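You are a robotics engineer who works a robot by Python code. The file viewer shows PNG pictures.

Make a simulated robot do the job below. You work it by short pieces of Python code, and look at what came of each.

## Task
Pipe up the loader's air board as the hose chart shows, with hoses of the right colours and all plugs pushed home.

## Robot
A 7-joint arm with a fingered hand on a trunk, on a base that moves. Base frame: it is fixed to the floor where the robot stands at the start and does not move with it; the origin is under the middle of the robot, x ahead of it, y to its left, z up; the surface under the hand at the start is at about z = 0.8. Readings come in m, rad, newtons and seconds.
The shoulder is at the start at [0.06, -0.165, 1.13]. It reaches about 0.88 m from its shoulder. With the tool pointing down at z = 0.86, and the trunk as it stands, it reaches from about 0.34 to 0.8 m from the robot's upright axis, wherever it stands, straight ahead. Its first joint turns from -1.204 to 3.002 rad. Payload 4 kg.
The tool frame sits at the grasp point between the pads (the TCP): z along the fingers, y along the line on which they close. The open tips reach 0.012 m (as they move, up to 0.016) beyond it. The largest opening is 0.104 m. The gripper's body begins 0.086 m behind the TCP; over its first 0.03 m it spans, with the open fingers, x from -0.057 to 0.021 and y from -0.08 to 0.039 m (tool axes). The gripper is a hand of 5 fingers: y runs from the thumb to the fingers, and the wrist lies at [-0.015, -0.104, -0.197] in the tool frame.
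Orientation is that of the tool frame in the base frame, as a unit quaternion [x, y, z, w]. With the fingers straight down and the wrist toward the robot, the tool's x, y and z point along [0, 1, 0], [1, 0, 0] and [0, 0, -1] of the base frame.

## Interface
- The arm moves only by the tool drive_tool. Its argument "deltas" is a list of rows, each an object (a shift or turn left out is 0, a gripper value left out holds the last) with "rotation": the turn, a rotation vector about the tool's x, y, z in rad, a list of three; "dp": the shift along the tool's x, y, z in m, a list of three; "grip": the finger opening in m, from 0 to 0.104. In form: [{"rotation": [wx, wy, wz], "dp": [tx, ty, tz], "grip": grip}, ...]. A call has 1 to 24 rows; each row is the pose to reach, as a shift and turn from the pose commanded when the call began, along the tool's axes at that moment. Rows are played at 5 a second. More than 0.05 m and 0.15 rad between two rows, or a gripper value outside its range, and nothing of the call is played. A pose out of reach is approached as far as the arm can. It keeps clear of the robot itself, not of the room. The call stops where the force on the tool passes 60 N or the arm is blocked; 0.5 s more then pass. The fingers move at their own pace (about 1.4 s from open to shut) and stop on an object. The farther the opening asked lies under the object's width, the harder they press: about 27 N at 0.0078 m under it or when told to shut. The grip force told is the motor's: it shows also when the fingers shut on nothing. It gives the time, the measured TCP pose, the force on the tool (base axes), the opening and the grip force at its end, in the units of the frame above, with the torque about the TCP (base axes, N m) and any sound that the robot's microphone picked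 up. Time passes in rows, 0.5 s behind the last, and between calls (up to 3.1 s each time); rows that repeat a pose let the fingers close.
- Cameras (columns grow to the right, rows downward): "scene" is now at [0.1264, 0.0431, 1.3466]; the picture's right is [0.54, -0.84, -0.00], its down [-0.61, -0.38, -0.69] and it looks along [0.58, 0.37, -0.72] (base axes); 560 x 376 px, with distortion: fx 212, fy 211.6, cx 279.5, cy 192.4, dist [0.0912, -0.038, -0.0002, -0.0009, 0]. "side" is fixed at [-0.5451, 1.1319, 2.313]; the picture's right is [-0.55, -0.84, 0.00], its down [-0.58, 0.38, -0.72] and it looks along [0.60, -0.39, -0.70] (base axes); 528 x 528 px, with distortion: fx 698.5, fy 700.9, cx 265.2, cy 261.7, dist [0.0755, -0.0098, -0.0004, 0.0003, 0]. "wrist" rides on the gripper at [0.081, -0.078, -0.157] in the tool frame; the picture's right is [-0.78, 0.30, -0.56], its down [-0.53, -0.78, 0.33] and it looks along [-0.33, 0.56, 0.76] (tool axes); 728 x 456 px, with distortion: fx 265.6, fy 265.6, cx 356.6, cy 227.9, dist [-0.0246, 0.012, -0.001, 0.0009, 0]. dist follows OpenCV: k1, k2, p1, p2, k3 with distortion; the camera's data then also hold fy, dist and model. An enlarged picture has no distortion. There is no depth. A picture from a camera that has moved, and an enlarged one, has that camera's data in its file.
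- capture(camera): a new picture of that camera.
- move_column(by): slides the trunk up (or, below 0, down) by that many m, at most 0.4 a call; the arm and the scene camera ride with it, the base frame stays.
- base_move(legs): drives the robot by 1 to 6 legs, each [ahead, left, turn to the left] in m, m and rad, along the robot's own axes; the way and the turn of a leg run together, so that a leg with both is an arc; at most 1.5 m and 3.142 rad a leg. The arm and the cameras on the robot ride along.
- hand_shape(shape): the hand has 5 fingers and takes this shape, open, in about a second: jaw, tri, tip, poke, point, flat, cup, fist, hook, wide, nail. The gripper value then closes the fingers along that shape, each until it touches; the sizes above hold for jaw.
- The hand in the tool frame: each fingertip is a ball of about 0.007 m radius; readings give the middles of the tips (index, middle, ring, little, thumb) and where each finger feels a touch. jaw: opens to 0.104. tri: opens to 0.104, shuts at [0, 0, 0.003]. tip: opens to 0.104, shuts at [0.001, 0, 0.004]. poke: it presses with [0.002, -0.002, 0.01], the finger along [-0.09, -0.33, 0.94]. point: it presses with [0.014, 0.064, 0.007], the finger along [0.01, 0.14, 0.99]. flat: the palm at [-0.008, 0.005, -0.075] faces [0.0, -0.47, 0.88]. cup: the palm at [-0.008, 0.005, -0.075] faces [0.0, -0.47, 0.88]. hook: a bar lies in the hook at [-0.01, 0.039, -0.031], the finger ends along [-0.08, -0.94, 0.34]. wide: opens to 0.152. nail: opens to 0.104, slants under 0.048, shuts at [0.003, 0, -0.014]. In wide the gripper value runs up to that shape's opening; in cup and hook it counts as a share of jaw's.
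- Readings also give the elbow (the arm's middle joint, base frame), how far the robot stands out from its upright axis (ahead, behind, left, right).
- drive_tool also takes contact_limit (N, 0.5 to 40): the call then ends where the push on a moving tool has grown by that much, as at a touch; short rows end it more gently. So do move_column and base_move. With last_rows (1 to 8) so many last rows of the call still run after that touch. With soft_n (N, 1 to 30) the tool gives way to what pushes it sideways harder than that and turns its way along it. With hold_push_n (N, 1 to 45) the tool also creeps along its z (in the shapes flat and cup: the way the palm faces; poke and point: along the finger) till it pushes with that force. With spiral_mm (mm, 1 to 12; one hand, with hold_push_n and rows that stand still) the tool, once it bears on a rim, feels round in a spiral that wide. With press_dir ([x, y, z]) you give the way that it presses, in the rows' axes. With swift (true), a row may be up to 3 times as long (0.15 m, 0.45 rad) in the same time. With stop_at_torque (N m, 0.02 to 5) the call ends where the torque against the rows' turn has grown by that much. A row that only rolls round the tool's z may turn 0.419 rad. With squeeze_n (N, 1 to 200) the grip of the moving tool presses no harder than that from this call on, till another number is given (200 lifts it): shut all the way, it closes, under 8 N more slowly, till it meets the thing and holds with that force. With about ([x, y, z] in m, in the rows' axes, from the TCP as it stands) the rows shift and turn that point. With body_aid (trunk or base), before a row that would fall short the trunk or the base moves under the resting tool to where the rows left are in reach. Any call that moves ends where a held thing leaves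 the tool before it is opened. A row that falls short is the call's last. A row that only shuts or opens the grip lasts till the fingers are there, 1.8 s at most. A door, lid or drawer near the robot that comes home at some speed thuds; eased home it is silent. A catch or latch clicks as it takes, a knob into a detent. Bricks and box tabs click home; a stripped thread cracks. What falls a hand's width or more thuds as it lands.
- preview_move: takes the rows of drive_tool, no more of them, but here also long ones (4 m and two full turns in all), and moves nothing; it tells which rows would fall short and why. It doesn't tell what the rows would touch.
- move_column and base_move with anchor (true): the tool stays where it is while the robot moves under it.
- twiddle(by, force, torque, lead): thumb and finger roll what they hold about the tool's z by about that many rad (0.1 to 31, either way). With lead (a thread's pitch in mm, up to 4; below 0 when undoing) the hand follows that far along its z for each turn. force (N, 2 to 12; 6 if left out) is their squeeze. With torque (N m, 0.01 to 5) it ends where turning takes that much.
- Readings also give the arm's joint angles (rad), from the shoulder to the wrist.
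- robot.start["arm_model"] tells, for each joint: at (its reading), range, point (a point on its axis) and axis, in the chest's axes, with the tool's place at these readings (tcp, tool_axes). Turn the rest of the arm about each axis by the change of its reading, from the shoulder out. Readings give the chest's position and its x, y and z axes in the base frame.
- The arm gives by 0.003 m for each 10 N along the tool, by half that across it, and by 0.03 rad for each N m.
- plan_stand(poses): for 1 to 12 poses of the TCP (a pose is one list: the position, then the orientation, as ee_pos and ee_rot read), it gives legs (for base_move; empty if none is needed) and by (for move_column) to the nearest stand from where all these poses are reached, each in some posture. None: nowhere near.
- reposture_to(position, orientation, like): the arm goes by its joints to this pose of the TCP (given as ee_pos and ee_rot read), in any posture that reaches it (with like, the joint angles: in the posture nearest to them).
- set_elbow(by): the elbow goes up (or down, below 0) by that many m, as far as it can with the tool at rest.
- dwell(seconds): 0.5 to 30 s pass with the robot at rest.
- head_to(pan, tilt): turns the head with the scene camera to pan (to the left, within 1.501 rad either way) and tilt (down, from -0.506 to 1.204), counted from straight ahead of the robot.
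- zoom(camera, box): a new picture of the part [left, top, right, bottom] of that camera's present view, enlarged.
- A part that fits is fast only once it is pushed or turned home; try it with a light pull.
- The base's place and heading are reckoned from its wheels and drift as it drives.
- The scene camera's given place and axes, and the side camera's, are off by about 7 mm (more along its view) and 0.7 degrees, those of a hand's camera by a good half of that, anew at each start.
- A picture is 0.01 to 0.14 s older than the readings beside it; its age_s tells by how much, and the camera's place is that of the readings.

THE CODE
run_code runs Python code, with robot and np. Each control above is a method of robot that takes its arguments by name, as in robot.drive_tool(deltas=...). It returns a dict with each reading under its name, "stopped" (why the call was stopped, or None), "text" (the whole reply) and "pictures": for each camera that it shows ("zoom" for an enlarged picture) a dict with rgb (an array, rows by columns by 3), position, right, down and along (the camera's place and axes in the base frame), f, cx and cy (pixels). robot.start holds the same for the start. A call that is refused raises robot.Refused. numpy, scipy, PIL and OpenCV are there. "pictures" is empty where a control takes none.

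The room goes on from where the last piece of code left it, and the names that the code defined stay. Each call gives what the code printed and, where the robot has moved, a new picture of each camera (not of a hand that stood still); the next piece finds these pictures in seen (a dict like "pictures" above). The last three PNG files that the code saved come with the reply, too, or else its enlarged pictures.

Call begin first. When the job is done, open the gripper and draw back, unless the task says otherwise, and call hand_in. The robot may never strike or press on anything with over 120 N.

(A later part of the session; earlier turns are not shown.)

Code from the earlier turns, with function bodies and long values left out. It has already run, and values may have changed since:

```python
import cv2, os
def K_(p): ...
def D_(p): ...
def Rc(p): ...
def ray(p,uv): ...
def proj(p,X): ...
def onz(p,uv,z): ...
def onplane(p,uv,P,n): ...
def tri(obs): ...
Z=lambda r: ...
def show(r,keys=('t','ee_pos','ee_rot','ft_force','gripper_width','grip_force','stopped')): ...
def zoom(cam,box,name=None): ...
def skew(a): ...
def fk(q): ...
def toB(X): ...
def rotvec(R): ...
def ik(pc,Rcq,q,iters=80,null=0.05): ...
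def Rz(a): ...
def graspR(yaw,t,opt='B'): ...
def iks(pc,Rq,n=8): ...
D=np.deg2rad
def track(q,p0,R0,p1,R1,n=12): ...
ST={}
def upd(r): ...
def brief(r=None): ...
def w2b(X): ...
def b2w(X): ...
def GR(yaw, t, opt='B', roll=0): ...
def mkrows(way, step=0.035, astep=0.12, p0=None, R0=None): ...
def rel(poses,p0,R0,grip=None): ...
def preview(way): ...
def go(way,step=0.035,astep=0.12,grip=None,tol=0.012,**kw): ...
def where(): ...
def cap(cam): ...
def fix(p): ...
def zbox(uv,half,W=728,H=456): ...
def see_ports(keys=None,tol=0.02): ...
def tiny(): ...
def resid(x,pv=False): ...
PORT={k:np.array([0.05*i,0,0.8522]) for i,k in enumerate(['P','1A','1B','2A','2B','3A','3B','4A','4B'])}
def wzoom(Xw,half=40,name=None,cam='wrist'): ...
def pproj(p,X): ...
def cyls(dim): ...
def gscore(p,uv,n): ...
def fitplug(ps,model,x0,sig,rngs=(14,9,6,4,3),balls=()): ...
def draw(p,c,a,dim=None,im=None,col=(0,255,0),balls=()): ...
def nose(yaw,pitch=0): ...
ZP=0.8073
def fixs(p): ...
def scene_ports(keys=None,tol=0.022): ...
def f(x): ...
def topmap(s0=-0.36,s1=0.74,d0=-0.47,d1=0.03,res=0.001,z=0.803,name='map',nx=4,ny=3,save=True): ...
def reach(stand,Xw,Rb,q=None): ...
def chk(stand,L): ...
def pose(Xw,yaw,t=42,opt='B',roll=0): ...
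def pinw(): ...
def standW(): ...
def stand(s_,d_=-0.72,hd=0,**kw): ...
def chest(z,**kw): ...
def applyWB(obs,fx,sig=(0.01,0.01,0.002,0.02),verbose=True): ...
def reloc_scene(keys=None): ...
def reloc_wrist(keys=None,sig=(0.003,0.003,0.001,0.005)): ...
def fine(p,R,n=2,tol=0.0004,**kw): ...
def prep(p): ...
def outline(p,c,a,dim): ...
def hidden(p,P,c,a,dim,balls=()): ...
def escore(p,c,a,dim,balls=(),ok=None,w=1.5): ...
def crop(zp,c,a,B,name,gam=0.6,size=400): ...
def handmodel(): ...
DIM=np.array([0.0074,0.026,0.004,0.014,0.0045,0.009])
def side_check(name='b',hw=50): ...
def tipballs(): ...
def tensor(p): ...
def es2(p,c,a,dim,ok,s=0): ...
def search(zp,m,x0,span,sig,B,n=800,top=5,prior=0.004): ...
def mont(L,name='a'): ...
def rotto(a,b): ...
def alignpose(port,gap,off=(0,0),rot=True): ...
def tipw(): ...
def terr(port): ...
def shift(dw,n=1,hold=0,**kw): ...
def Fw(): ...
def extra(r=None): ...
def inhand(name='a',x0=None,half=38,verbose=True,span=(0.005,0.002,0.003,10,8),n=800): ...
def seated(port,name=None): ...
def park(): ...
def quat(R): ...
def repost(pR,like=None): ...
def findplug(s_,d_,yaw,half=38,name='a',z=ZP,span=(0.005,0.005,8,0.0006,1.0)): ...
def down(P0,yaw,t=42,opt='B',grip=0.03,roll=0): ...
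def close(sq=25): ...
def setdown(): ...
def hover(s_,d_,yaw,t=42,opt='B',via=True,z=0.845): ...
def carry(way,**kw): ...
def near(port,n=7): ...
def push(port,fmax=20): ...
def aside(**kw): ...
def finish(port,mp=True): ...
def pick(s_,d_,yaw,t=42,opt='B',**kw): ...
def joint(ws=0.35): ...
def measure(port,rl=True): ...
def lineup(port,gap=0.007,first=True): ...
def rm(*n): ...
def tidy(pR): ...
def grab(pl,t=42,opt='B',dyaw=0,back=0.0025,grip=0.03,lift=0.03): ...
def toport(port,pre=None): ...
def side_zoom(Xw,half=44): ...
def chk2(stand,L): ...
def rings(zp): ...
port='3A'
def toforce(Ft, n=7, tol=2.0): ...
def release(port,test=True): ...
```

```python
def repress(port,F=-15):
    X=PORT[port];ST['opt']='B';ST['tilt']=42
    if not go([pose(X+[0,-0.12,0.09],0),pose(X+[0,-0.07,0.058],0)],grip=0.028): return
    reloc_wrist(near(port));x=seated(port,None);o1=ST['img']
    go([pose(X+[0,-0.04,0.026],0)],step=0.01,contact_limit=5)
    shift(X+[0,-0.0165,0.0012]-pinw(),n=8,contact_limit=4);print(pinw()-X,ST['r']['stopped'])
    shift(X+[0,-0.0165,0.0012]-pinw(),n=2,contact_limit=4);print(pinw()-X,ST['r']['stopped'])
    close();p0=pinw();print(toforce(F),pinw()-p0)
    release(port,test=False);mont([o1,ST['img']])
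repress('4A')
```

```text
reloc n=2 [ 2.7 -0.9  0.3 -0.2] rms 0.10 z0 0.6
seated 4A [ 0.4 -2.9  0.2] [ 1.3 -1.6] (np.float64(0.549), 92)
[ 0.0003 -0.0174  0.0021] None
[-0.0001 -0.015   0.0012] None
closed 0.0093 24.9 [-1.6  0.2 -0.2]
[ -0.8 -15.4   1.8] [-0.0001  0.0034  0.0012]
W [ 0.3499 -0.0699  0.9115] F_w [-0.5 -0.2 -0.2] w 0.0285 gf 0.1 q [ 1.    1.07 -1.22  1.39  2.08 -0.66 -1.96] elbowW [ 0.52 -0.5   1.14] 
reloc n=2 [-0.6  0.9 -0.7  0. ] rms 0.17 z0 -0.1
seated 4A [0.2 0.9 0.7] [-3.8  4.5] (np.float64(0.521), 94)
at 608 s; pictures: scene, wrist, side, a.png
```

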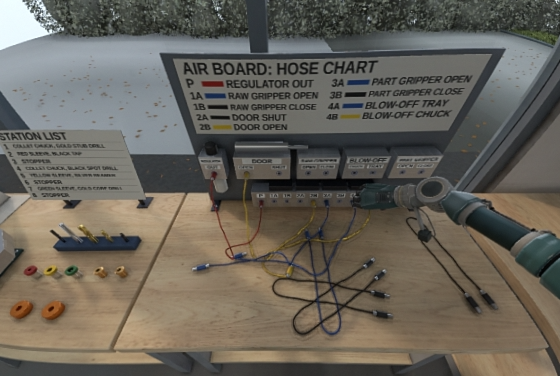

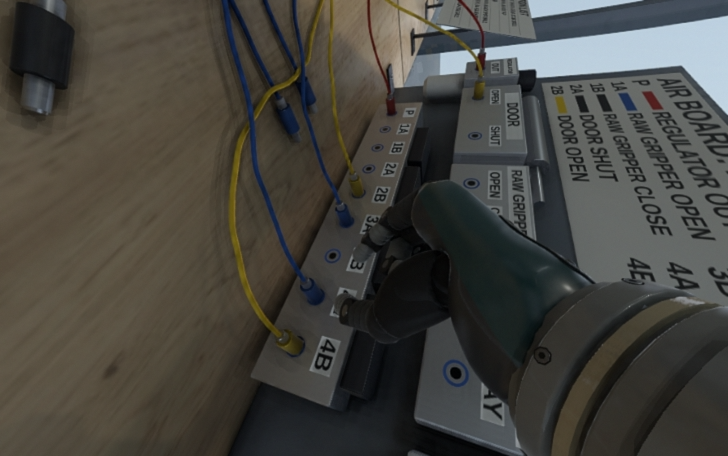

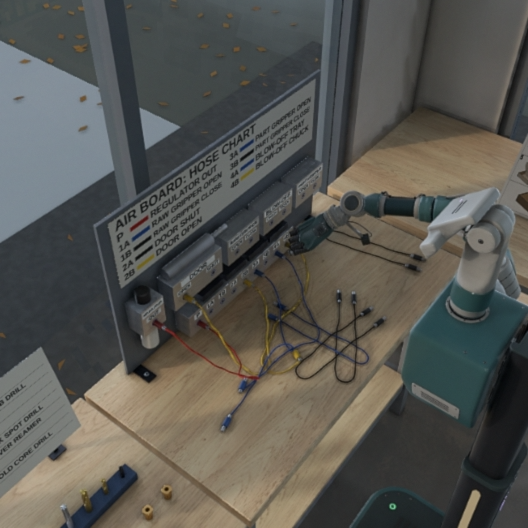

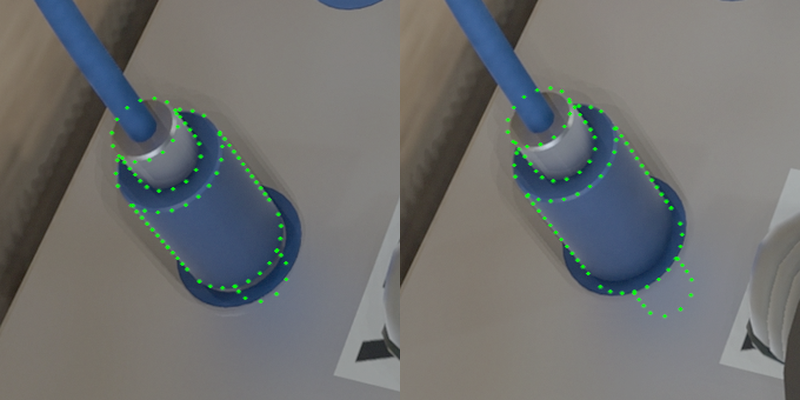

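```python
def release(port,test=True):
    if test: F=toforce(-15.5);print('  press',terr(port)[0],F)
    toforce(-4,n=2)
    r=upd(robot.drive_tool(deltas=[{'grip':0.028}]))
    r=shift([0,-0.025,0.025],n=5,contact_limit=8)
    if not r['stopped']: r=shift([0,-0.03,0.03],n=3,contact_limit=8)
    where();reloc_wrist(near(port));seated(port,'a')
L=[('pre',(0.55,-0.3,1.0),-100,42,'B'),('kC',(0.597,-0.335,ZP),-175,42,'B'),('up',(0.55,-0.3,0.95),-120,42,'B'),('up',(0.45,-0.25,0.95),-60,42,'B'),('3B',(0.3,-0.012,0.852),0,42,'B')]
for st in [(0.1,-0.72,0,1.3),(0.2,-0.72,-25,1.3),(0.1,-0.72,-20,1.27),(0.15,-0.72,-10,1.33),(0.25,-0.72,-15,1.35)]: chk2(st,L)
tiny()
```

```text
stand (0.1, -0.72, 0, 1.3)
  pre   err   0 [ 0.77  1.46 -1.23  2.15  0.3  -1.42  0.89] elbow [ 0.6  -0.62  1.27]
  kC    err   0 [ 0.81  0.86 -1.37  1.02  0.75 -1.74  1.53] elbow [ 0.51 -0.49  1.14]
  up    err   0 [ 1.06  1.25 -1.6   1.94  0.4  -1.65  1.17] elbow [ 0.58 -0.55  1.24]
  up    err   0 [ 0.82  1.41 -1.45  2.14  0.02 -0.89  0.68] elbow [ 0.59 -0.61  1.25]
  3B    err   0 [ 1.3   0.56 -2.2   0.82  0.34  0.53  0.24] elbow [ 0.43 -0.38  1.21]
stand (0.2, -0.72, -25, 1.3)
  pre   err   0 [ 0.96  0.65 -1.32  2.02  0.14 -1.76  0.64] elbow [ 0.64 -0.6   1.14]
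  kC    err   9 [ 0.89  0.19 -1.32  0.8   0.4  -1.91  1.44] elbow [ 0.52 -0.51  1.09]
  up    err   0 [ 1.38  0.45 -1.94  1.76  0.58 -1.78  1.3 ] elbow [ 0.62 -0.51  1.24]
  up    err   0 [ 1.19  0.64 -1.77  2.01  0.13 -1.15  0.58] elbow [ 0.65 -0.58  1.19]
  3B    err  47 [ 1.08 -0.35 -2.29  0.06  0.08  0.77  0.56] elbow [ 0.37 -0.44  1.14]
stand (0.1, -0.72, -20, 1.27)
  pre   err   0 [ 1.03  0.99 -1.28  2.02  0.3  -1.53  0.6 ] elbow [ 0.59 -0.65  1.17]
  kC    err   0 [ 0.99  0.43 -1.42  0.82  0.56 -1.8   1.36] elbow [ 0.48 -0.51  1.1 ]
  up    err   0 [ 1.34  0.81 -1.77  1.8   0.48 -1.67  1.07] elbow [ 0.57 -0.57  1.21]
  up    err   0 [ 1.14  0.99 -1.59  2.03  0.24 -0.93  0.39] elbow [ 0.59 -0.64  1.19]
  3B    err   0 [ 1.25 -0.   -2.24  0.31  0.14  0.78  0.49] elbow [ 0.37 -0.42  1.15]
stand (0.15, -0.72, -10, 1.33)
  pre   err   0 [ 0.78  1.07 -1.22  2.08  0.16 -1.6   0.78] elbow [ 0.63 -0.61  1.21]
  kC    err   0 [ 0.8   0.53 -1.26  0.86  0.51 -1.8   1.49] elbow [ 0.51 -0.5   1.12]
  up    err   0 [ 1.14  0.9  -1.72  1.84  0.39 -1.74  1.23] elbow [ 0.61 -0.53  1.23]
  up    err   0 [ 0.93  1.05 -1.57  2.06 -0.01 -1.03  0.61] elbow [ 0.63 -0.59  1.22]
  3B    err   0 [ 1.18  0.17 -2.18  0.47  0.23  0.59  0.35] elbow [ 0.41 -0.4   1.19]
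stand (0.25, -0.72, -15, 1.35)
  pre   err   0 [ 0.74  0.69 -1.25  2.04 -0.01 -1.84  0.73] elbow [ 0.67 -0.58  1.15]
  kC    err  13 [ 0.56  0.1  -0.56  0.81 -0.32 -1.91  1.28] elbow [ 0.5  -0.53  1.07]
  up    err   0 [ 0.17  0.04 -0.42  1.77 -0.81 -1.66  0.24] elbow [ 0.45 -0.63  1.02]
  up    err   0 [ 0.14  0.36 -0.66  1.99 -0.23 -1.14 -0.22] elbow [ 0.54 -0.68  1.03]
  3B    err   8 [ 0.95 -0.18 -0.94  0.18  1.87 -0.64 -2.51] elbow [ 0.42 -0.42  1.17]
at 608 s; pictures: t.png
```

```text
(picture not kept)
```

```python
go([pose([0.38,-0.2,1.02],-20)]);chest(1.3);stand(0.11,-0.71)
go([pose([0.42,-0.2,1.02],-30)]);reloc_wrist(sig=(0.01,0.01,0.001,0.01))
go([pose([0.55,-0.3,1.0],-100)]);where()
if pick(0.594,-0.338,-175):
    if carry([pose([0.56,-0.32,0.92],-140),pose([0.5,-0.27,0.95],-80),pose([0.42,-0.2,0.95],-20)]):
        chest(1.23);port='3B';ok=toport(port);print(ok)
```

```text
stand [ 0.108 -0.71   0.146  1.302] 
reloc n=8 [-0.5 -0.6 -0.9 -2.4] rms 0.18 z0 -1.0
W [ 0.5498 -0.3     1.0055] F_w [-0.2 -0.  -0.3] w 0.0284 gf 0.1 q [ 0.89  1.47 -1.37  2.23  0.28 -1.5   0.95] elbowW [ 0.61 -0.6   1.27] 
W [ 0.5931 -0.3364  0.8486] F_w [ 0.6 -0.1  0.6] w 0.0301 gf 0.0 q [ 0.85  1.   -1.4   1.3   0.81 -1.86  1.64] elbowW [ 0.55 -0.49  1.17] 
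plug [   0.5921   -0.3415 -169.9997    0.8072    0.1557] (np.float64(0.476), 92)
down [-2.4 -1.3  2.5] [-0.7  0.8  0.8] True
closed 0.0033 25.0 [ 0.8 -0.2  3.3]
nothing held
at 628 s; pictures: scene, wrist, side, f.png
```

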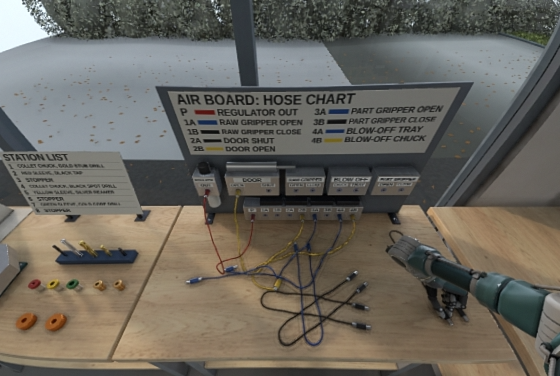

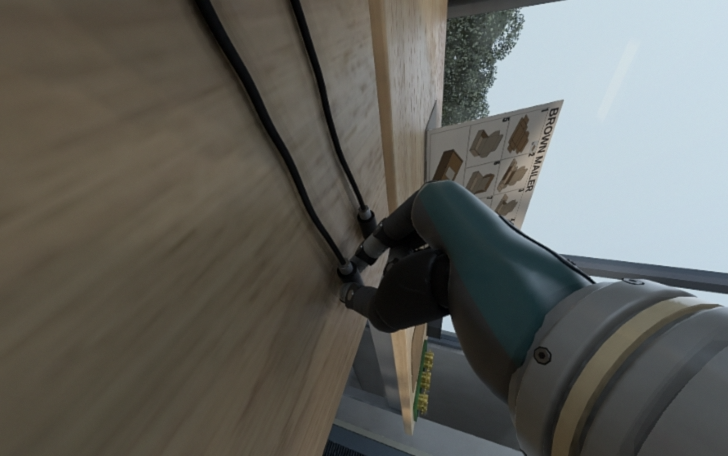

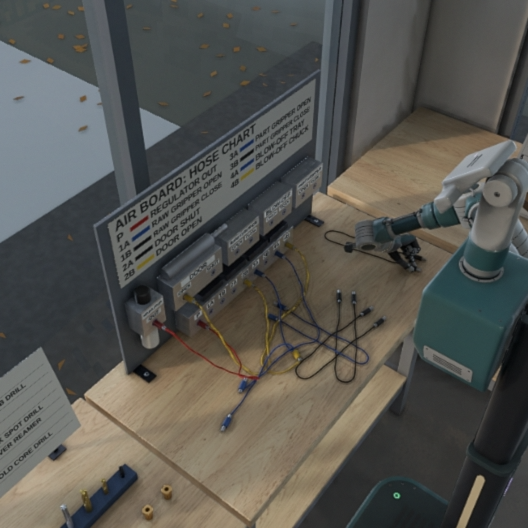

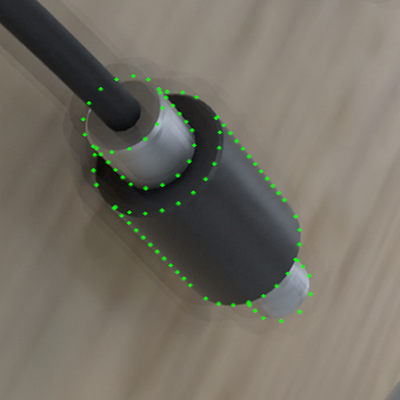

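```python
print(ST['r']['fingertips'],ST['r'].get('touch'),pinw());inhand('a',span=(0.005,0.003,0.004,8,8))
```

```text
[[0.0011, 0.0098, 0.0049], [-0.0086, -0.0039, -0.0548], [-0.0254, -0.0065, -0.0629], [-0.0357, -0.007, -0.0681], [-0.0009, -0.0119, 0.0031]] [[0.0022, 0.0066, 0.0055], None, None, None, [0.0002, -0.0082, 0.0022]] [ 0.5916 -0.3393  0.8108]
inhand along,left,up [ 0.1 -1.7 -1.5] pitch,yaw [-0.5  1.6] (np.float64(0.503), 67)
at 628 s; pictures: a.png
```

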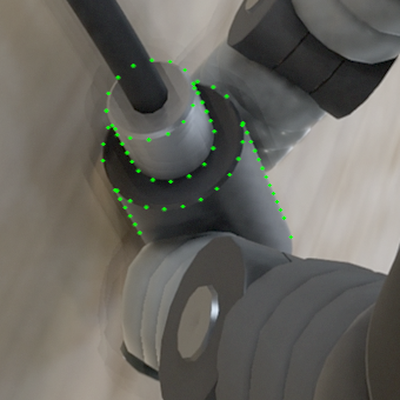

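```python
def held():
    ft=np.array(ST['r']['fingertips']);return 0.0165<ft[0,1]-ft[4,1]<0.03 and ST['r']['grip_force']>4
def carry(way,**kw):
    pv=preview(way)
    if not pv.startswith('every row'): print(pv);return False
    ok=go(way,step=0.02,astep=0.08,**kw);where()
    if not held(): print('NOT HELD?',ST['r']['fingertips'])
    return ok and held()
def grab(pl,t=42,opt='B',dyaw=0,back=0.0025,grip=0.03,lift=0.03):
    n=np.array([-np.sin(D(pl[2])),np.cos(D(pl[2]))]);P0=pl[:2]-back*n
    if not down(P0,pl[2]+dyaw,t,opt,grip): return False
    close()
    if not held(): print('nothing held',ST['r']['fingertips']);return False
    shift([0,0,lift],n=4);where();return True
def push(port,fmax=21):
    e,_=terr(port);snap=False
    n=int(round(3.0-e[1]))
    r=shift([-e[0]/2000,n/1000,-e[2]/2000],n=n,contact_limit=5);e,_=terr(port)
    if r['stopped'] and e[1]<1.5: print('blocked at the mouth',e,Fw());return False
    for i in range(8):
        F=Fw();cx=np.clip(F[0]*0.00012,-0.0006,0.0006);cz=np.clip(F[2]*0.0002,-0.0006,0.0006)
        r=shift([cx,0.005 if i<2 else 0.003,cz],n=3,hold=2,contact_limit=14);e,_=terr(port);h=r.get('heard')
        print('  ',e,Fw(),h or '',r['stopped'] and 'STOP' or '')
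        if h and ('snap' in h or 'click' in h): snap=True;break
        if Fw()[1]<-fmax or e[1]>21 or not held(): break
    return snap
shift([0,0,0.03],n=4);inhand(None)
if carry([pose([0.56,-0.32,0.92],-140),pose([0.5,-0.27,0.95],-80),pose([0.42,-0.2,0.95],-20)]):
    chest(1.23);port='3B';ok=toport(port);print(ok)
```

```text
inhand along,left,up [-0.9 -1.6 -1.9] pitch,yaw [ 0.2 -0.6] (np.float64(0.5), 68)
W [ 0.4191 -0.2015  0.955 ] F_w [-1.1  0.9 -0.2] w 0.003 gf 11.3 q [ 1.29  1.44 -1.89  1.95  0.68 -0.13 -0.32] elbowW [ 0.61 -0.59  1.28] 
W [ 0.3    -0.1213  0.8838] F_w [-0.1 -0.1  0.4] w 0.0026 gf 11.0 q [ 1.77  0.94 -2.47  1.72  0.84  0.14 -0.31] elbowW [ 0.54 -0.44  1.26] 
reloc n=4 [-0.7  0.6  0.4  2.2] rms 0.11 z0 -0.6
W [ 0.2994 -0.0615  0.8572] F_w [-0.1  0.5  0.6] w 0.0026 gf 11.4 q [ 1.68  0.78 -2.44  1.44  0.67  0.26 -0.05] elbowW [ 0.5  -0.39  1.24] 
reloc: too few 1
inhand along,left,up [ 1.6 -2.  -1.6] pitch,yaw [ 0.1 -0.5] (np.float64(0.457), 67)
reloc: too few 1
joint [ 0.3 -2.7 -1.9] [ 0.1 -0. ] [-0.3 -0.3] w 0.46 s 0.62 (20.0, 0.0)
  err [  0.8 -10.3   0. ] [-0.3 -0.3]
lined 3B [-0.2 -5.9 -0.6] [-0.3 -0.4] [-0.1  0.4 -0.6]
True
at 646 s; pictures: scene, wrist, side, l.png
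```

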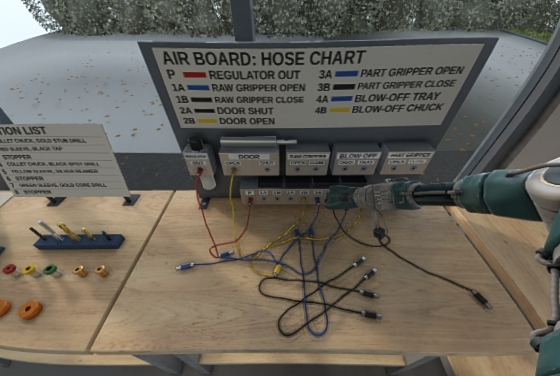

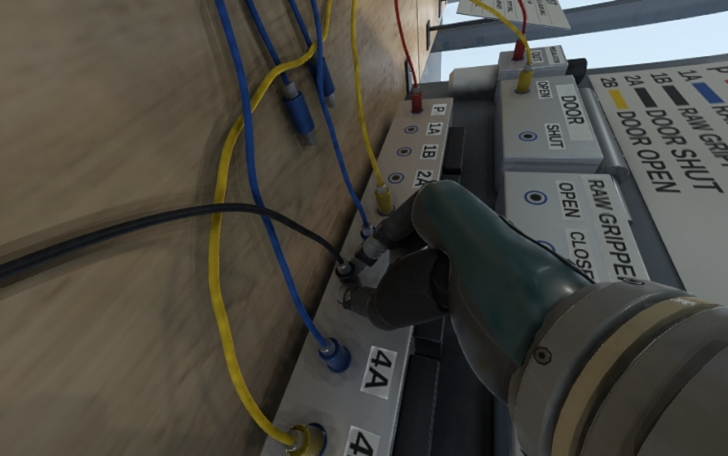

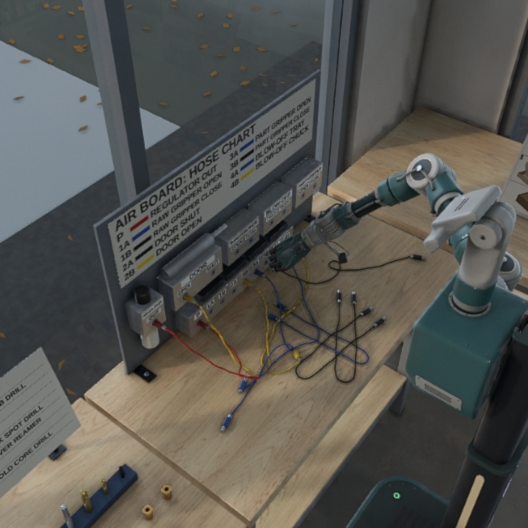

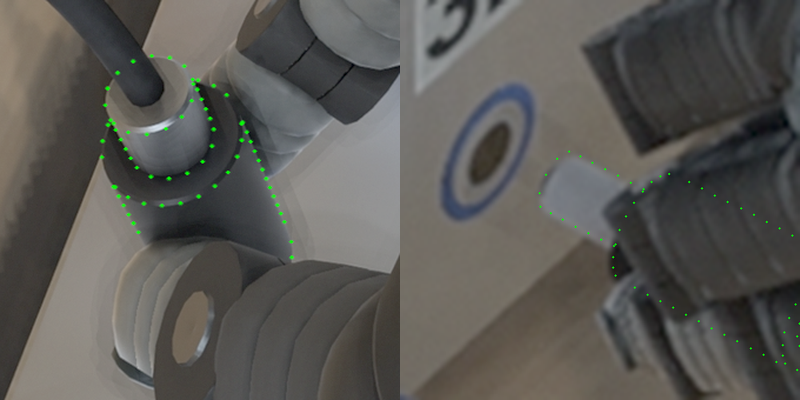

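```python
finish(port)
```

```text
[-1.3  6.8 -0.9] [ 1.2 -4.1  0.6]  
   [-0.8  9.8  0.2] [ -0.  -11.1   0.2]  
   [-2.1 10.   0.3] [  0.4 -13.8   1.3]  
   [-2.5 14.5  0.6] [  0.1 -12.1   0.4] snap 
  press [-2.7 14.8  0.5] [  1.8 -16.2   1.8]
W [ 0.2975 -0.0708  0.9133] F_w [-0.4  0.9 -0.1] w 0.0288 gf 0.0 q [ 1.87  0.85 -2.48  1.58  0.27  0.23  0.39] elbowW [ 0.52 -0.42  1.27] 
reloc n=2 [ 1.1  0.2 -0.7 -0.9] rms 0.34 z0 -1.2
seated 3B [-0.5  0.7 -0.1] [-0.8 -0.4] (np.float64(0.499), 92)
W [ 0.5397 -0.2709  1.075 ] F_w [ 0.2 -0.4 -1. ] w 0.0288 gf 0.2 q [ 2.19  1.9  -1.99  2.27 -2.1   1.02  2.76] elbowW [ 0.6  -0.72  1.15]
at 665 s; pictures: scene, wrist, side, a.png, map.png
```

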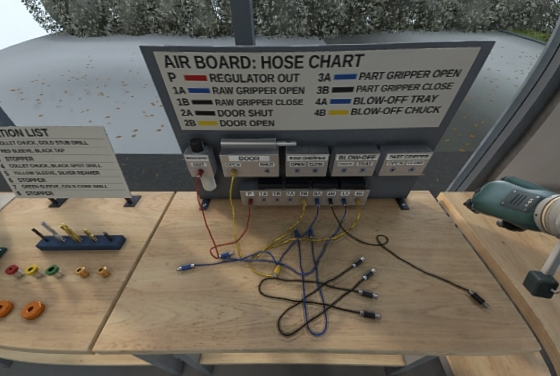

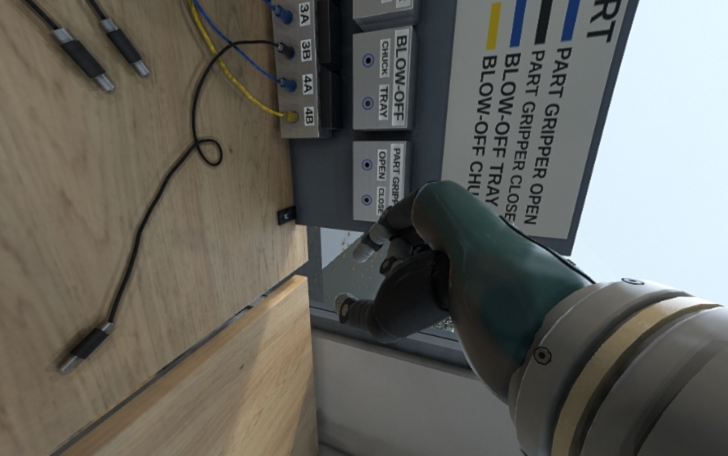

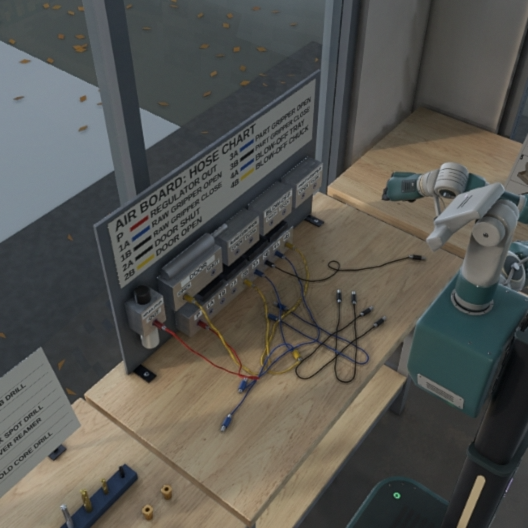

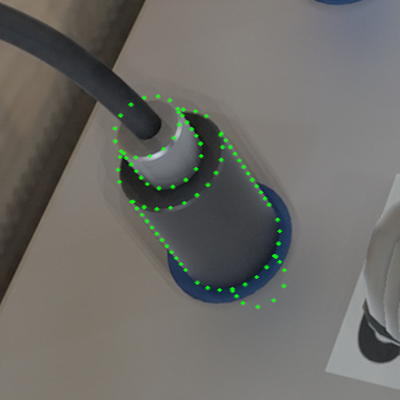

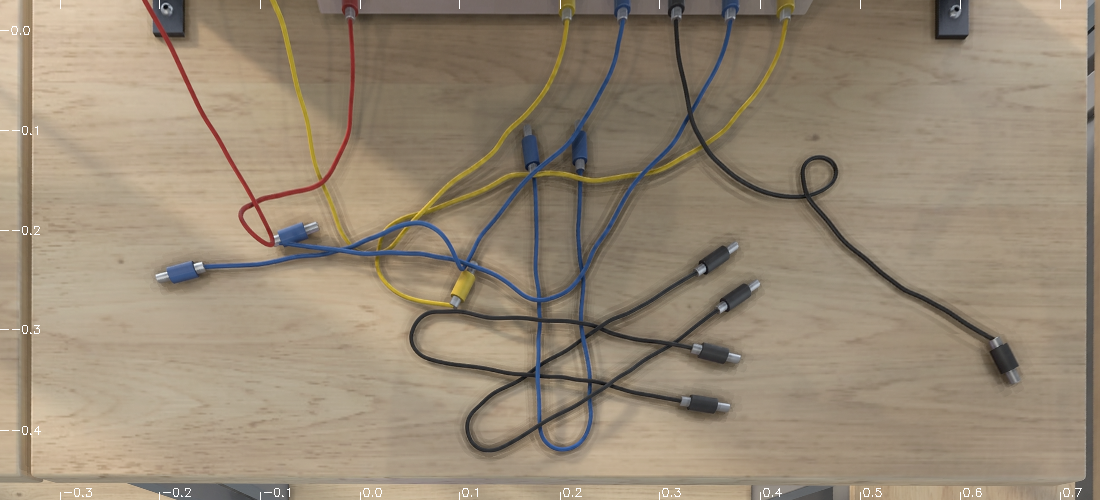

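```python
tidy(pose([0.45,-0.25,1.05],-50));chest(1.3);stand(0.17,-0.71)
go([pose([0.5,-0.2,1.03],-40)]);reloc_wrist(sig=(0.01,0.01,0.001,0.01))
go([pose([0.6,-0.3,1.0],-100)]);where()
if pick(0.641,-0.336,-153):
    if carry([pose([0.6,-0.3,0.93],-120),pose([0.54,-0.22,1.0],-60)]):
        stand(0.28,-0.71);chest(1.25);port='PC';ok=toport(port);print(ok)
```

```text
W [ 0.3583 -0.2517  1.0822] F_w [ 0.3  0.8 -0.1] w 0.0288 gf 0.2 q [ 1.8   1.54 -1.64  2.46  1.02 -0.98 -0.11] elbowW [ 0.61 -0.62  1.21] 
stand [ 0.17  -0.708  0.383  1.297] 
reloc n=6 [-1.3 -0.8  2.  -1.4] rms 0.11 z0 0.7
W [ 0.5982 -0.2986  1.003 ] F_w [ 0.3 -0.2 -0.3] w 0.0288 gf 0.2 q [ 1.31  1.46 -1.8   2.26  0.31 -1.51  0.99] elbowW [ 0.67 -0.59  1.28] 
W [ 0.6409 -0.3331  0.8481] F_w [ 0.5 -0.6 -0.1] w 0.0305 gf 0.0 q [ 1.14  1.06 -1.88  1.58  0.78 -1.7   1.66] elbowW [ 0.62 -0.48  1.21] 
plug [   0.6404   -0.3301 -151.956     0.8069   -0.919 ] (np.float64(0.238), 94)
down [-1.3  1.7  0.2] [ 0.5 -0.2  0. ] True
closed 0.0074 23.0 [ 0.3 -0.   2.7]
W [ 0.6371 -0.3245  0.8406] F_w [-0.7  0.   0.2] w 0.0087 gf 10.9 q [ 1.14  1.04 -1.89  1.56  0.77 -1.68  1.65] elbowW [ 0.62 -0.48  1.21] 
inhand along,left,up [ 1.6 -0.4 -3.7] pitch,yaw [-0.1  1.6] (np.float64(0.542), 70)
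W [ 0.5381 -0.2214  1.0019] F_w [ 0.8  0.7 -0.1] w 0.0087 gf 11.2 q [ 1.44  1.49 -1.9   2.2   0.24 -0.88  0.55] elbowW [ 0.67 -0.6   1.28] 
stand [ 0.281 -0.709  0.06   1.291] 
W [ 0.5404 -0.1201  1.0247] F_w [-1.2 -0.6  1.1] w 0.0088 gf 11.2 q [ 1.51  1.28 -1.72  1.74  2.11 -0.56 -1.73] elbowW [ 0.76 -0.53  1.25] 
reloc n=7 [ 0.7 -0.5 -2.9 -3.9] rms 0.27 z0 -2.1
W [ 0.5385 -0.0629  0.9938] F_w [1.2 0.2 0.5] w 0.0088 gf 10.8 q [ 1.4   1.11 -1.64  1.49  2.22 -0.57 -1.88] elbowW [ 0.74 -0.48  1.23] 
reloc n=3 [-1.5 -0.9  1.3  0.5] rms 0.13 z0 -0.8
inhand along,left,up [ 0.8 -2.8 -2.8] pitch,yaw [0.3 0.3] (np.float64(0.458), 68)
reloc n=2 [0.8 1.7 0.5 0.2] rms 0.10 z0 -0.3
joint [ 0.3 -3.9 -1.7] [0. 0.] [ 0.3 -0.5] w 0.44 s 0.48 (24.0, 0.25)
  err [  1.5 -12.    1. ] [ 0.3 -0. ]
lined PC [-0.4 -7.1  1.3] [ 0.4 -0.3] [0.3 0.1 0.2]
True
at 711 s; pictures: scene, wrist, side, l.png
```

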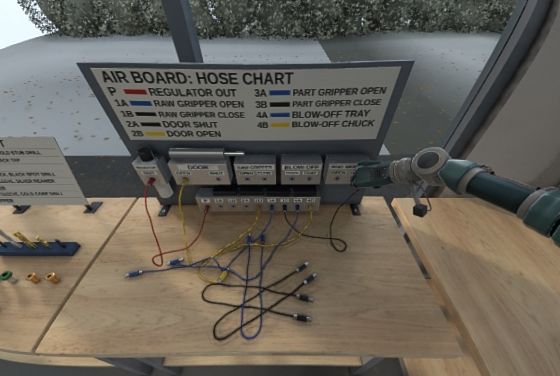

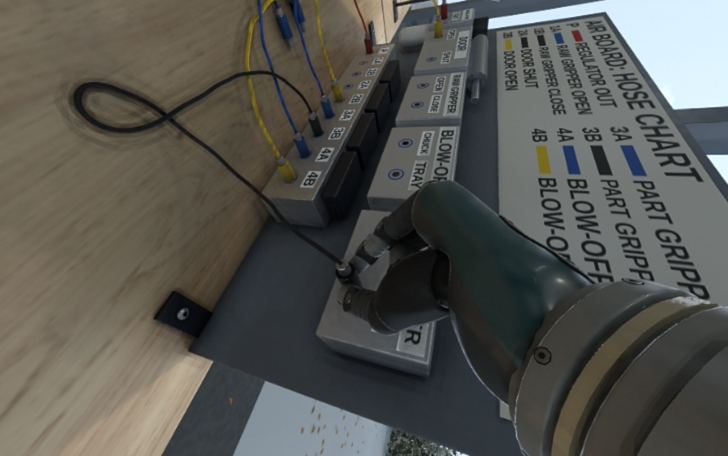

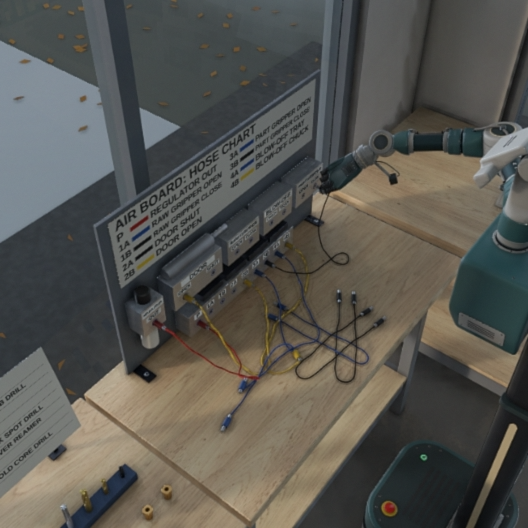

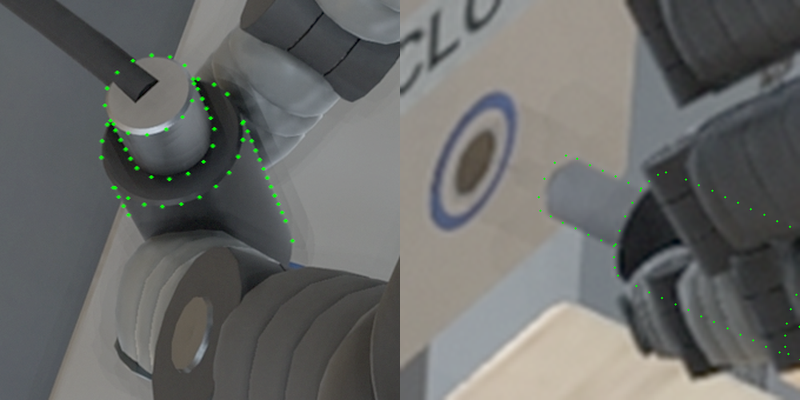

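```python
def pick(s_,d_,yaw,t=42,opt='B',hyaw=None,**kw):
    hy=yaw if hyaw is None else hyaw
    if not hover(s_,d_,hy,t,opt): return False
    for span in ((0.005,0.005,8,0.0006,1.0),(0.009,0.009,10,0.0006,1.0),(0.012,0.012,14,0.0006,1.0)):
        pl=findplug(s_,d_,yaw,name='f',span=span)
        if ST['q_']>0.4: break
    else: print('fit doubtful');return False
    ST['pl']=pl
    if hyaw is not None: kw['dyaw']=hyaw-pl[2]
    if not grab(pl,t,opt,**kw): return False
    inhand('g',span=(0.005,0.003,0.003,8,8 if hyaw is None else 15));return True
def findplug(s_,d_,yaw,half=38,name='a',z=ZP,span=(0.005,0.005,8,0.0006,1.0)):
    zp=wzoom([s_,d_,z],half);m=lambda x:(w2b([x[0],x[1],x[3]]),nose(x[2],x[4]),DIM);B=tipballs()
    x,q=search(zp,m,[s_,d_,yaw,z,0],span,None,B,n=int(1500*span[0]/0.005))
    c,a,_=m(x);ST['img']=crop(zp,c,a,B,name,0.7);ST['zp']=zp;ST['q_']=q[0]
    print('plug',x.round(4),q);return x[:3]
finish(port,mp=False)
go([pose([0.5,-0.18,1.08],-10)]);stand(0.0,-0.72);aside();
```

```text
[0.1 6.7 0.1] [-0.5 -3.6 -0.3]  
   [-1.5 10.  -0.5] [-1.3 -8.4  0.8]  
   [-0.2 10.  -0.2] [ -0.6 -12.2   1.2]  
   [-0.1 13.9 -0.1] [ -0.1 -10.8   1.4] snap 
  press [-0.3 14.1 -0. ] [  0.3 -13.6   1.7]
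W [ 0.5359 -0.0695  1.0514] F_w [ 0.3 -0.1 -0.2] w 0.0298 gf 0.0 q [ 1.63  1.15 -1.76  1.57  2.17 -0.63 -1.72] elbowW [ 0.75 -0.49  1.25] 
reloc n=3 [-1.9 -0.5 -0.3 -0.2] rms 0.17 z0 -0.6
seated PC [-1.4  2.2 -0.8] [-0.6  0. ] (np.float64(0.48), 92)
stand [-0.001 -0.723  0.427  1.25 ] 
W [ 0.4275 -0.2698  1.0725] F_w [-0.  -0.1  0.3] w 0.0298 gf 0.1 q [ 1.78  1.83 -1.81  2.24  0.9  -0.82 -0.2 ] elbowW [ 0.5  -0.72  1.23]
at 733 s; pictures: scene, wrist, side, a.png, map.png
```

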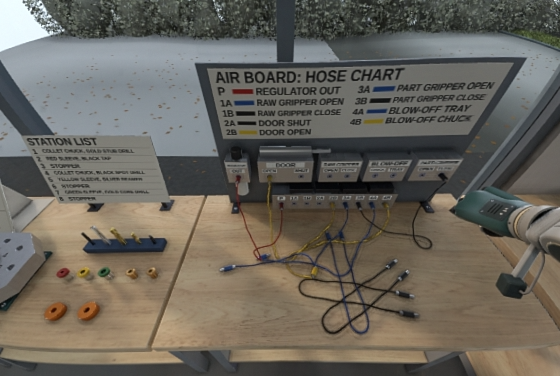

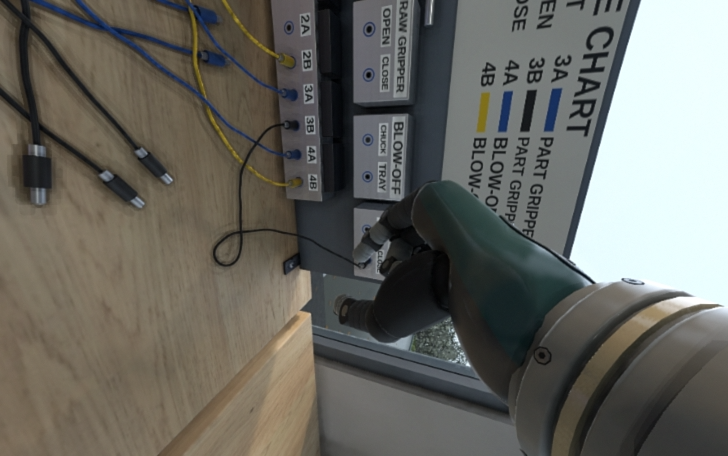

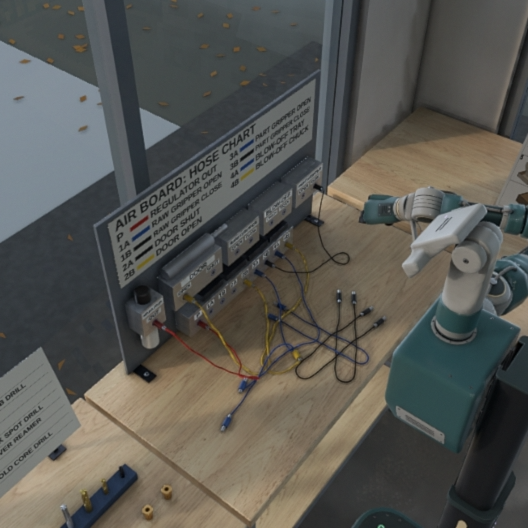

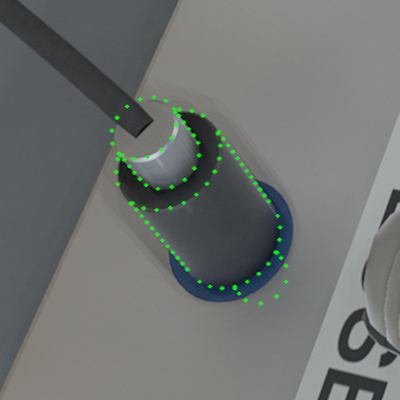

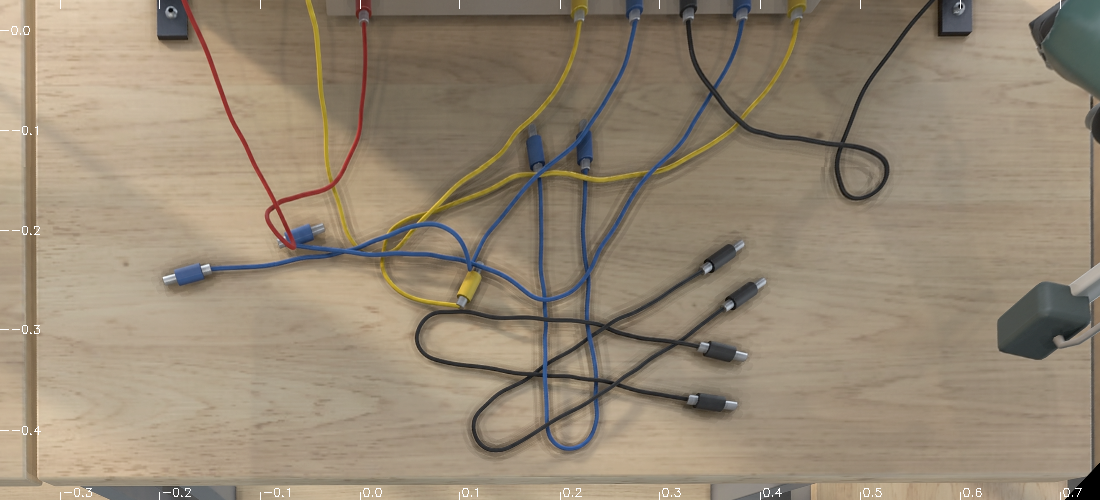

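```python
reloc_scene()
go([pose([0.2,-0.25,1.05],-30,20),pose([0.08,-0.2,1.0],-20,10)]);where()
p=wzoom([0.03,-0.23,0.805],75,'a')
```

```text
reloc n=9 [ 3.  -0.6  0.3  4.2] rms 0.54 z0 -0.3
W [ 0.0811 -0.2011  1.0045] F_w [-0.5 -0.3  0.2] w 0.0298 gf 0.1 q [ 1.53  0.95 -1.74  1.92  1.48 -0.72 -0.3 ] elbowW [ 0.42 -0.45  1.26]
at 737 s; pictures: scene, wrist, side, a.png
```

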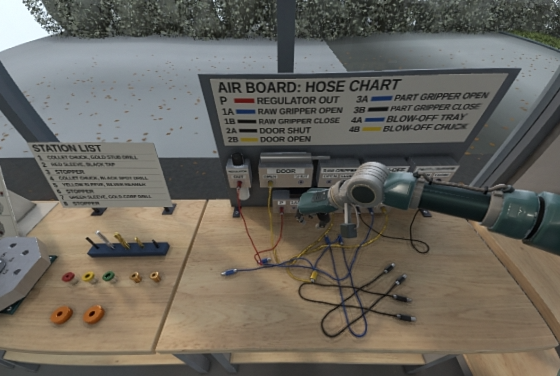

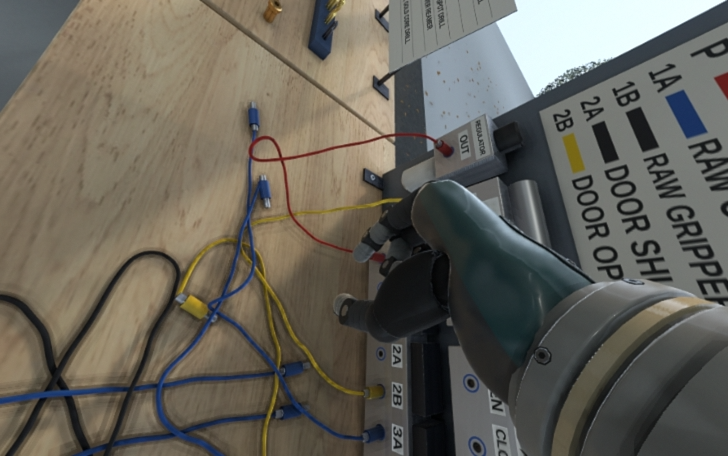

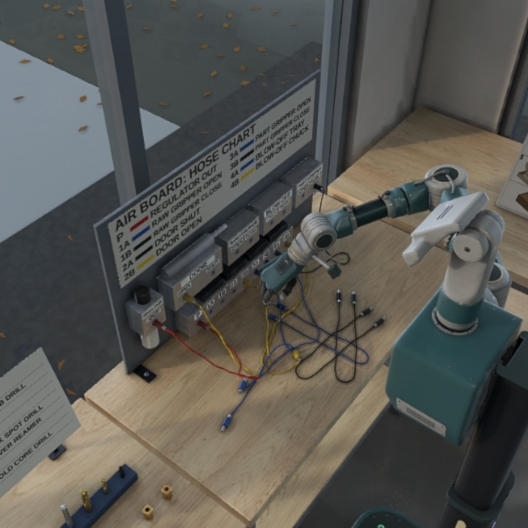

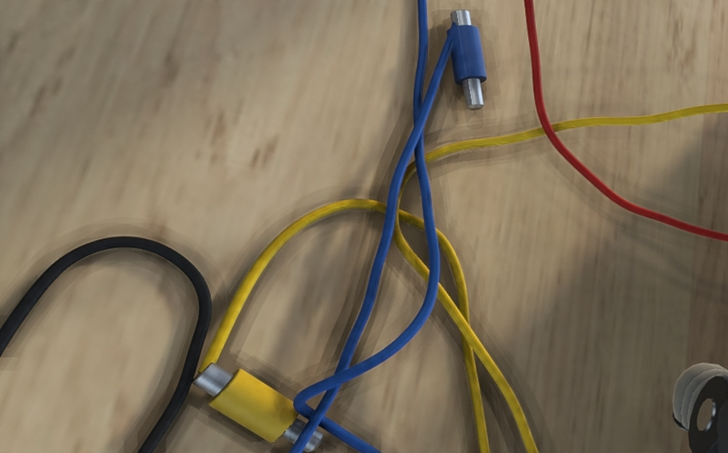

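```python
go([pose([0.05,-0.27,1.06],-50,20)]);chest(1.28);stand(-0.25,-0.74)
go([pose([-0.05,-0.27,1.05],-50,30)]);reloc_wrist(sig=(0.01,0.01,0.001,0.01))
if pick(-0.177,-0.245,102,t=5,opt='A',back=0):
    carry([pose([-0.15,-0.3,0.85],115,5,'A'),pose([-0.08,-0.38,0.87],135,5,'A')],contact_limit=4)
    rm('f','g');topmap(s1=0.45,nx=3)
```

```text
stand [-0.244 -0.74   0.184  1.275] 
reloc n=4 [0.8 3.  0.4 3.3] rms 0.06 z0 0.0
W [-0.1743 -0.2449  0.8484] F_w [ 0.3 -0.3 -0.1] w 0.0311 gf 0.1 q [ 1.09  0.81 -1.72  1.92  0.42 -0.91  1.36] elbowW [ 0.15 -0.46  1.16] 
plug [ -0.1734  -0.2435 104.8162   0.8065   0.1127] (np.float64(0.518), 81)
down [-1.  -0.2  0.8] [0.4 0.1 1.5] True
closed 0.006 25.1 [0.  0.4 2.3]
W [-0.1727 -0.2432  0.8414] F_w [-0.6  0.3 -0.1] w 0.006 gf 25.0 q [ 1.08  0.82 -1.71  1.9   0.43 -0.87  1.3 ] elbowW [ 0.15 -0.46  1.16] 
inhand along,left,up [-1.9 -1.  -3.7] pitch,yaw [2.  5.1] (np.float64(0.469), 79)
W [-0.0775 -0.3778  0.8739] F_w [ 0.2 -0.7 -0.3] w 0.006 gf 25.1 q [ 1.3   1.31 -2.05  2.19  0.79 -0.41  0.48] elbowW [ 0.24 -0.58  1.24]
at 763 s; pictures: scene, wrist, side, map.png
```

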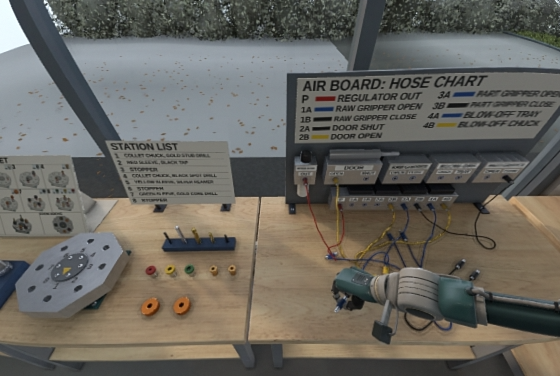

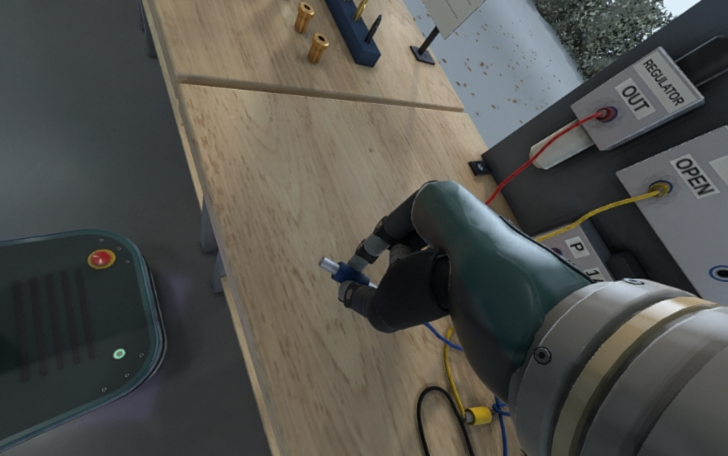

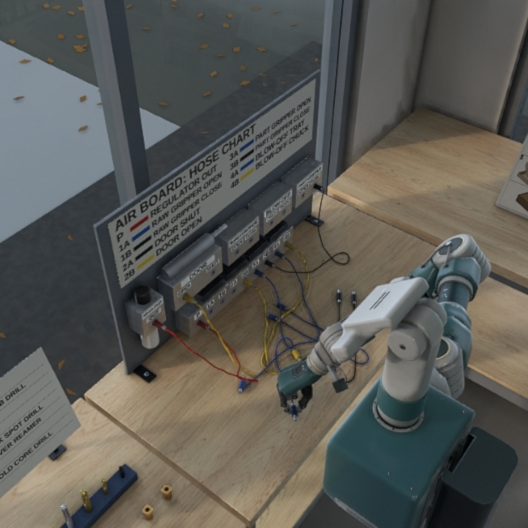

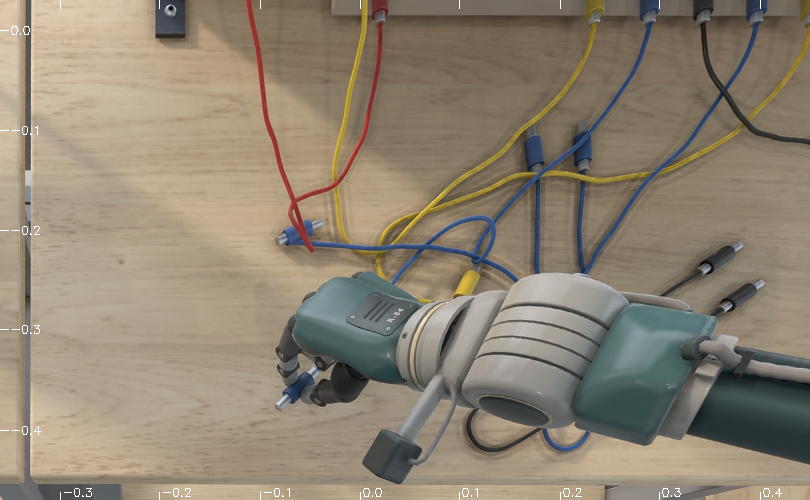

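```python
if carry([pose([-0.01,-0.375,0.84],135,5,'A')]):
    setdown();ST['opt']='B';ST['tilt']=42
    go([pose([0.0,-0.33,1.0],-50,15)]);stand(-0.35,-0.74)
    way=[pose([-0.15,-0.26,0.98],-75),pose([-0.135,-0.228,0.86],-75),pose([-0.12,-0.222,0.835],-75)];print(preview(way))
    go(way[:1]);reloc_wrist(sig=(0.01,0.01,0.001,0.01));go(way[1:],step=0.02);where()
    pl=findplug(-0.06,-0.204,-70,span=(0.009,0.009,12,0.0006,1.0))
```

```text
W [-0.0107 -0.3744  0.844 ] F_w [ 0.   0.  -0.3] w 0.006 gf 24.9 q [ 1.35  1.39 -2.15  2.03  1.29 -0.25 -0.1 ] elbowW [ 0.25 -0.61  1.25] 
set [-0.012  -0.3753  0.8093] True
stand [-0.351 -0.739  0.223  1.271] 
every row is in reach
fingertips at the last pose, as now bent (base frame): [[0.385, 0.648, 0.835], [0.347, 0.655, 0.879], [0.348, 0.648, 0.895], [0.349, 0.645, 0.908], [0.346, 0.623, 0.836]]
reloc n=4 [ 0.9 -0.7 -0.7 -2.1] rms 0.08 z0 -0.6
W [-0.1216 -0.2211  0.8376] F_w [ 0.3  0.5 -0.2] w 0.0306 gf 0.0 q [ 1.16  0.79 -1.96  1.86  0.08 -1.39  1.11] elbowW [ 0.04 -0.45  1.16] 
plug [ -0.0613  -0.203  -60.4446   0.8074  -0.2774] (np.float64(0.693), 28)
at 780 s; pictures: scene, wrist, side, a.png
```

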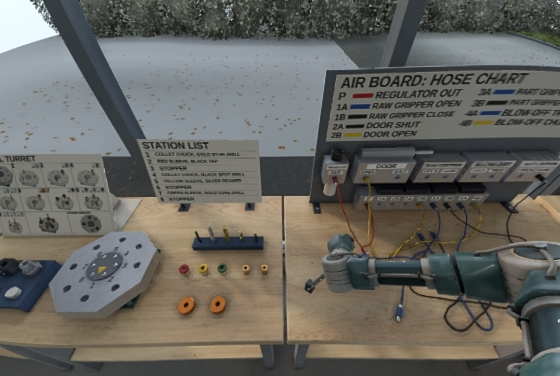

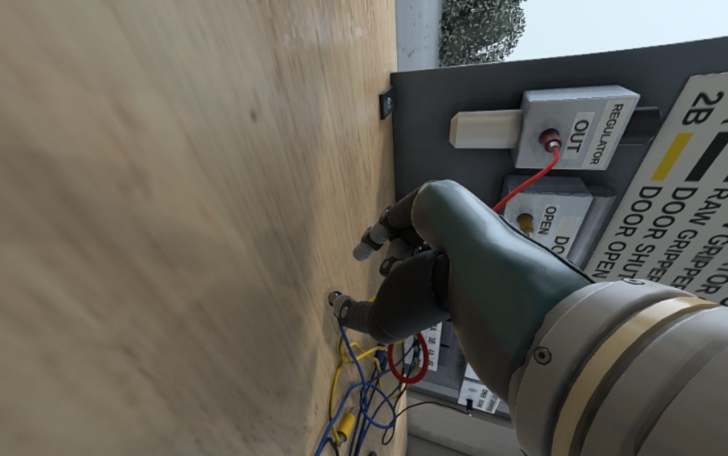

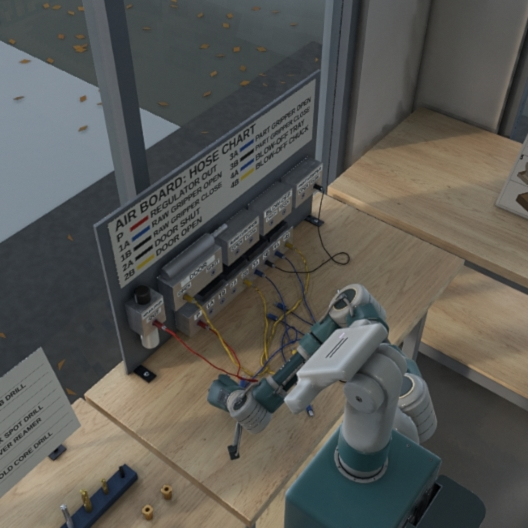

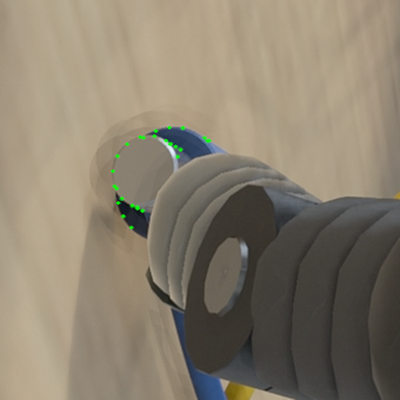

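```python
go([pose([-0.1,-0.235,0.85],-65)],step=0.01,contact_limit=4);where()
pl=findplug(-0.0613,-0.203,-63,span=(0.006,0.006,10,0.0006,1.0))
```

```text
W [-0.1006 -0.2376  0.8527] F_w [ 0.  -0.2  0.3] w 0.0306 gf 0.0 q [ 1.22  0.94 -2.04  1.99 -0.02 -1.24  1.05] elbowW [ 0.08 -0.48  1.19] 
plug [ -0.0612  -0.2047 -60.5482   0.8067  -0.7098] (np.float64(0.554), 92)
at 781 s; pictures: scene, wrist, side, a.png
```

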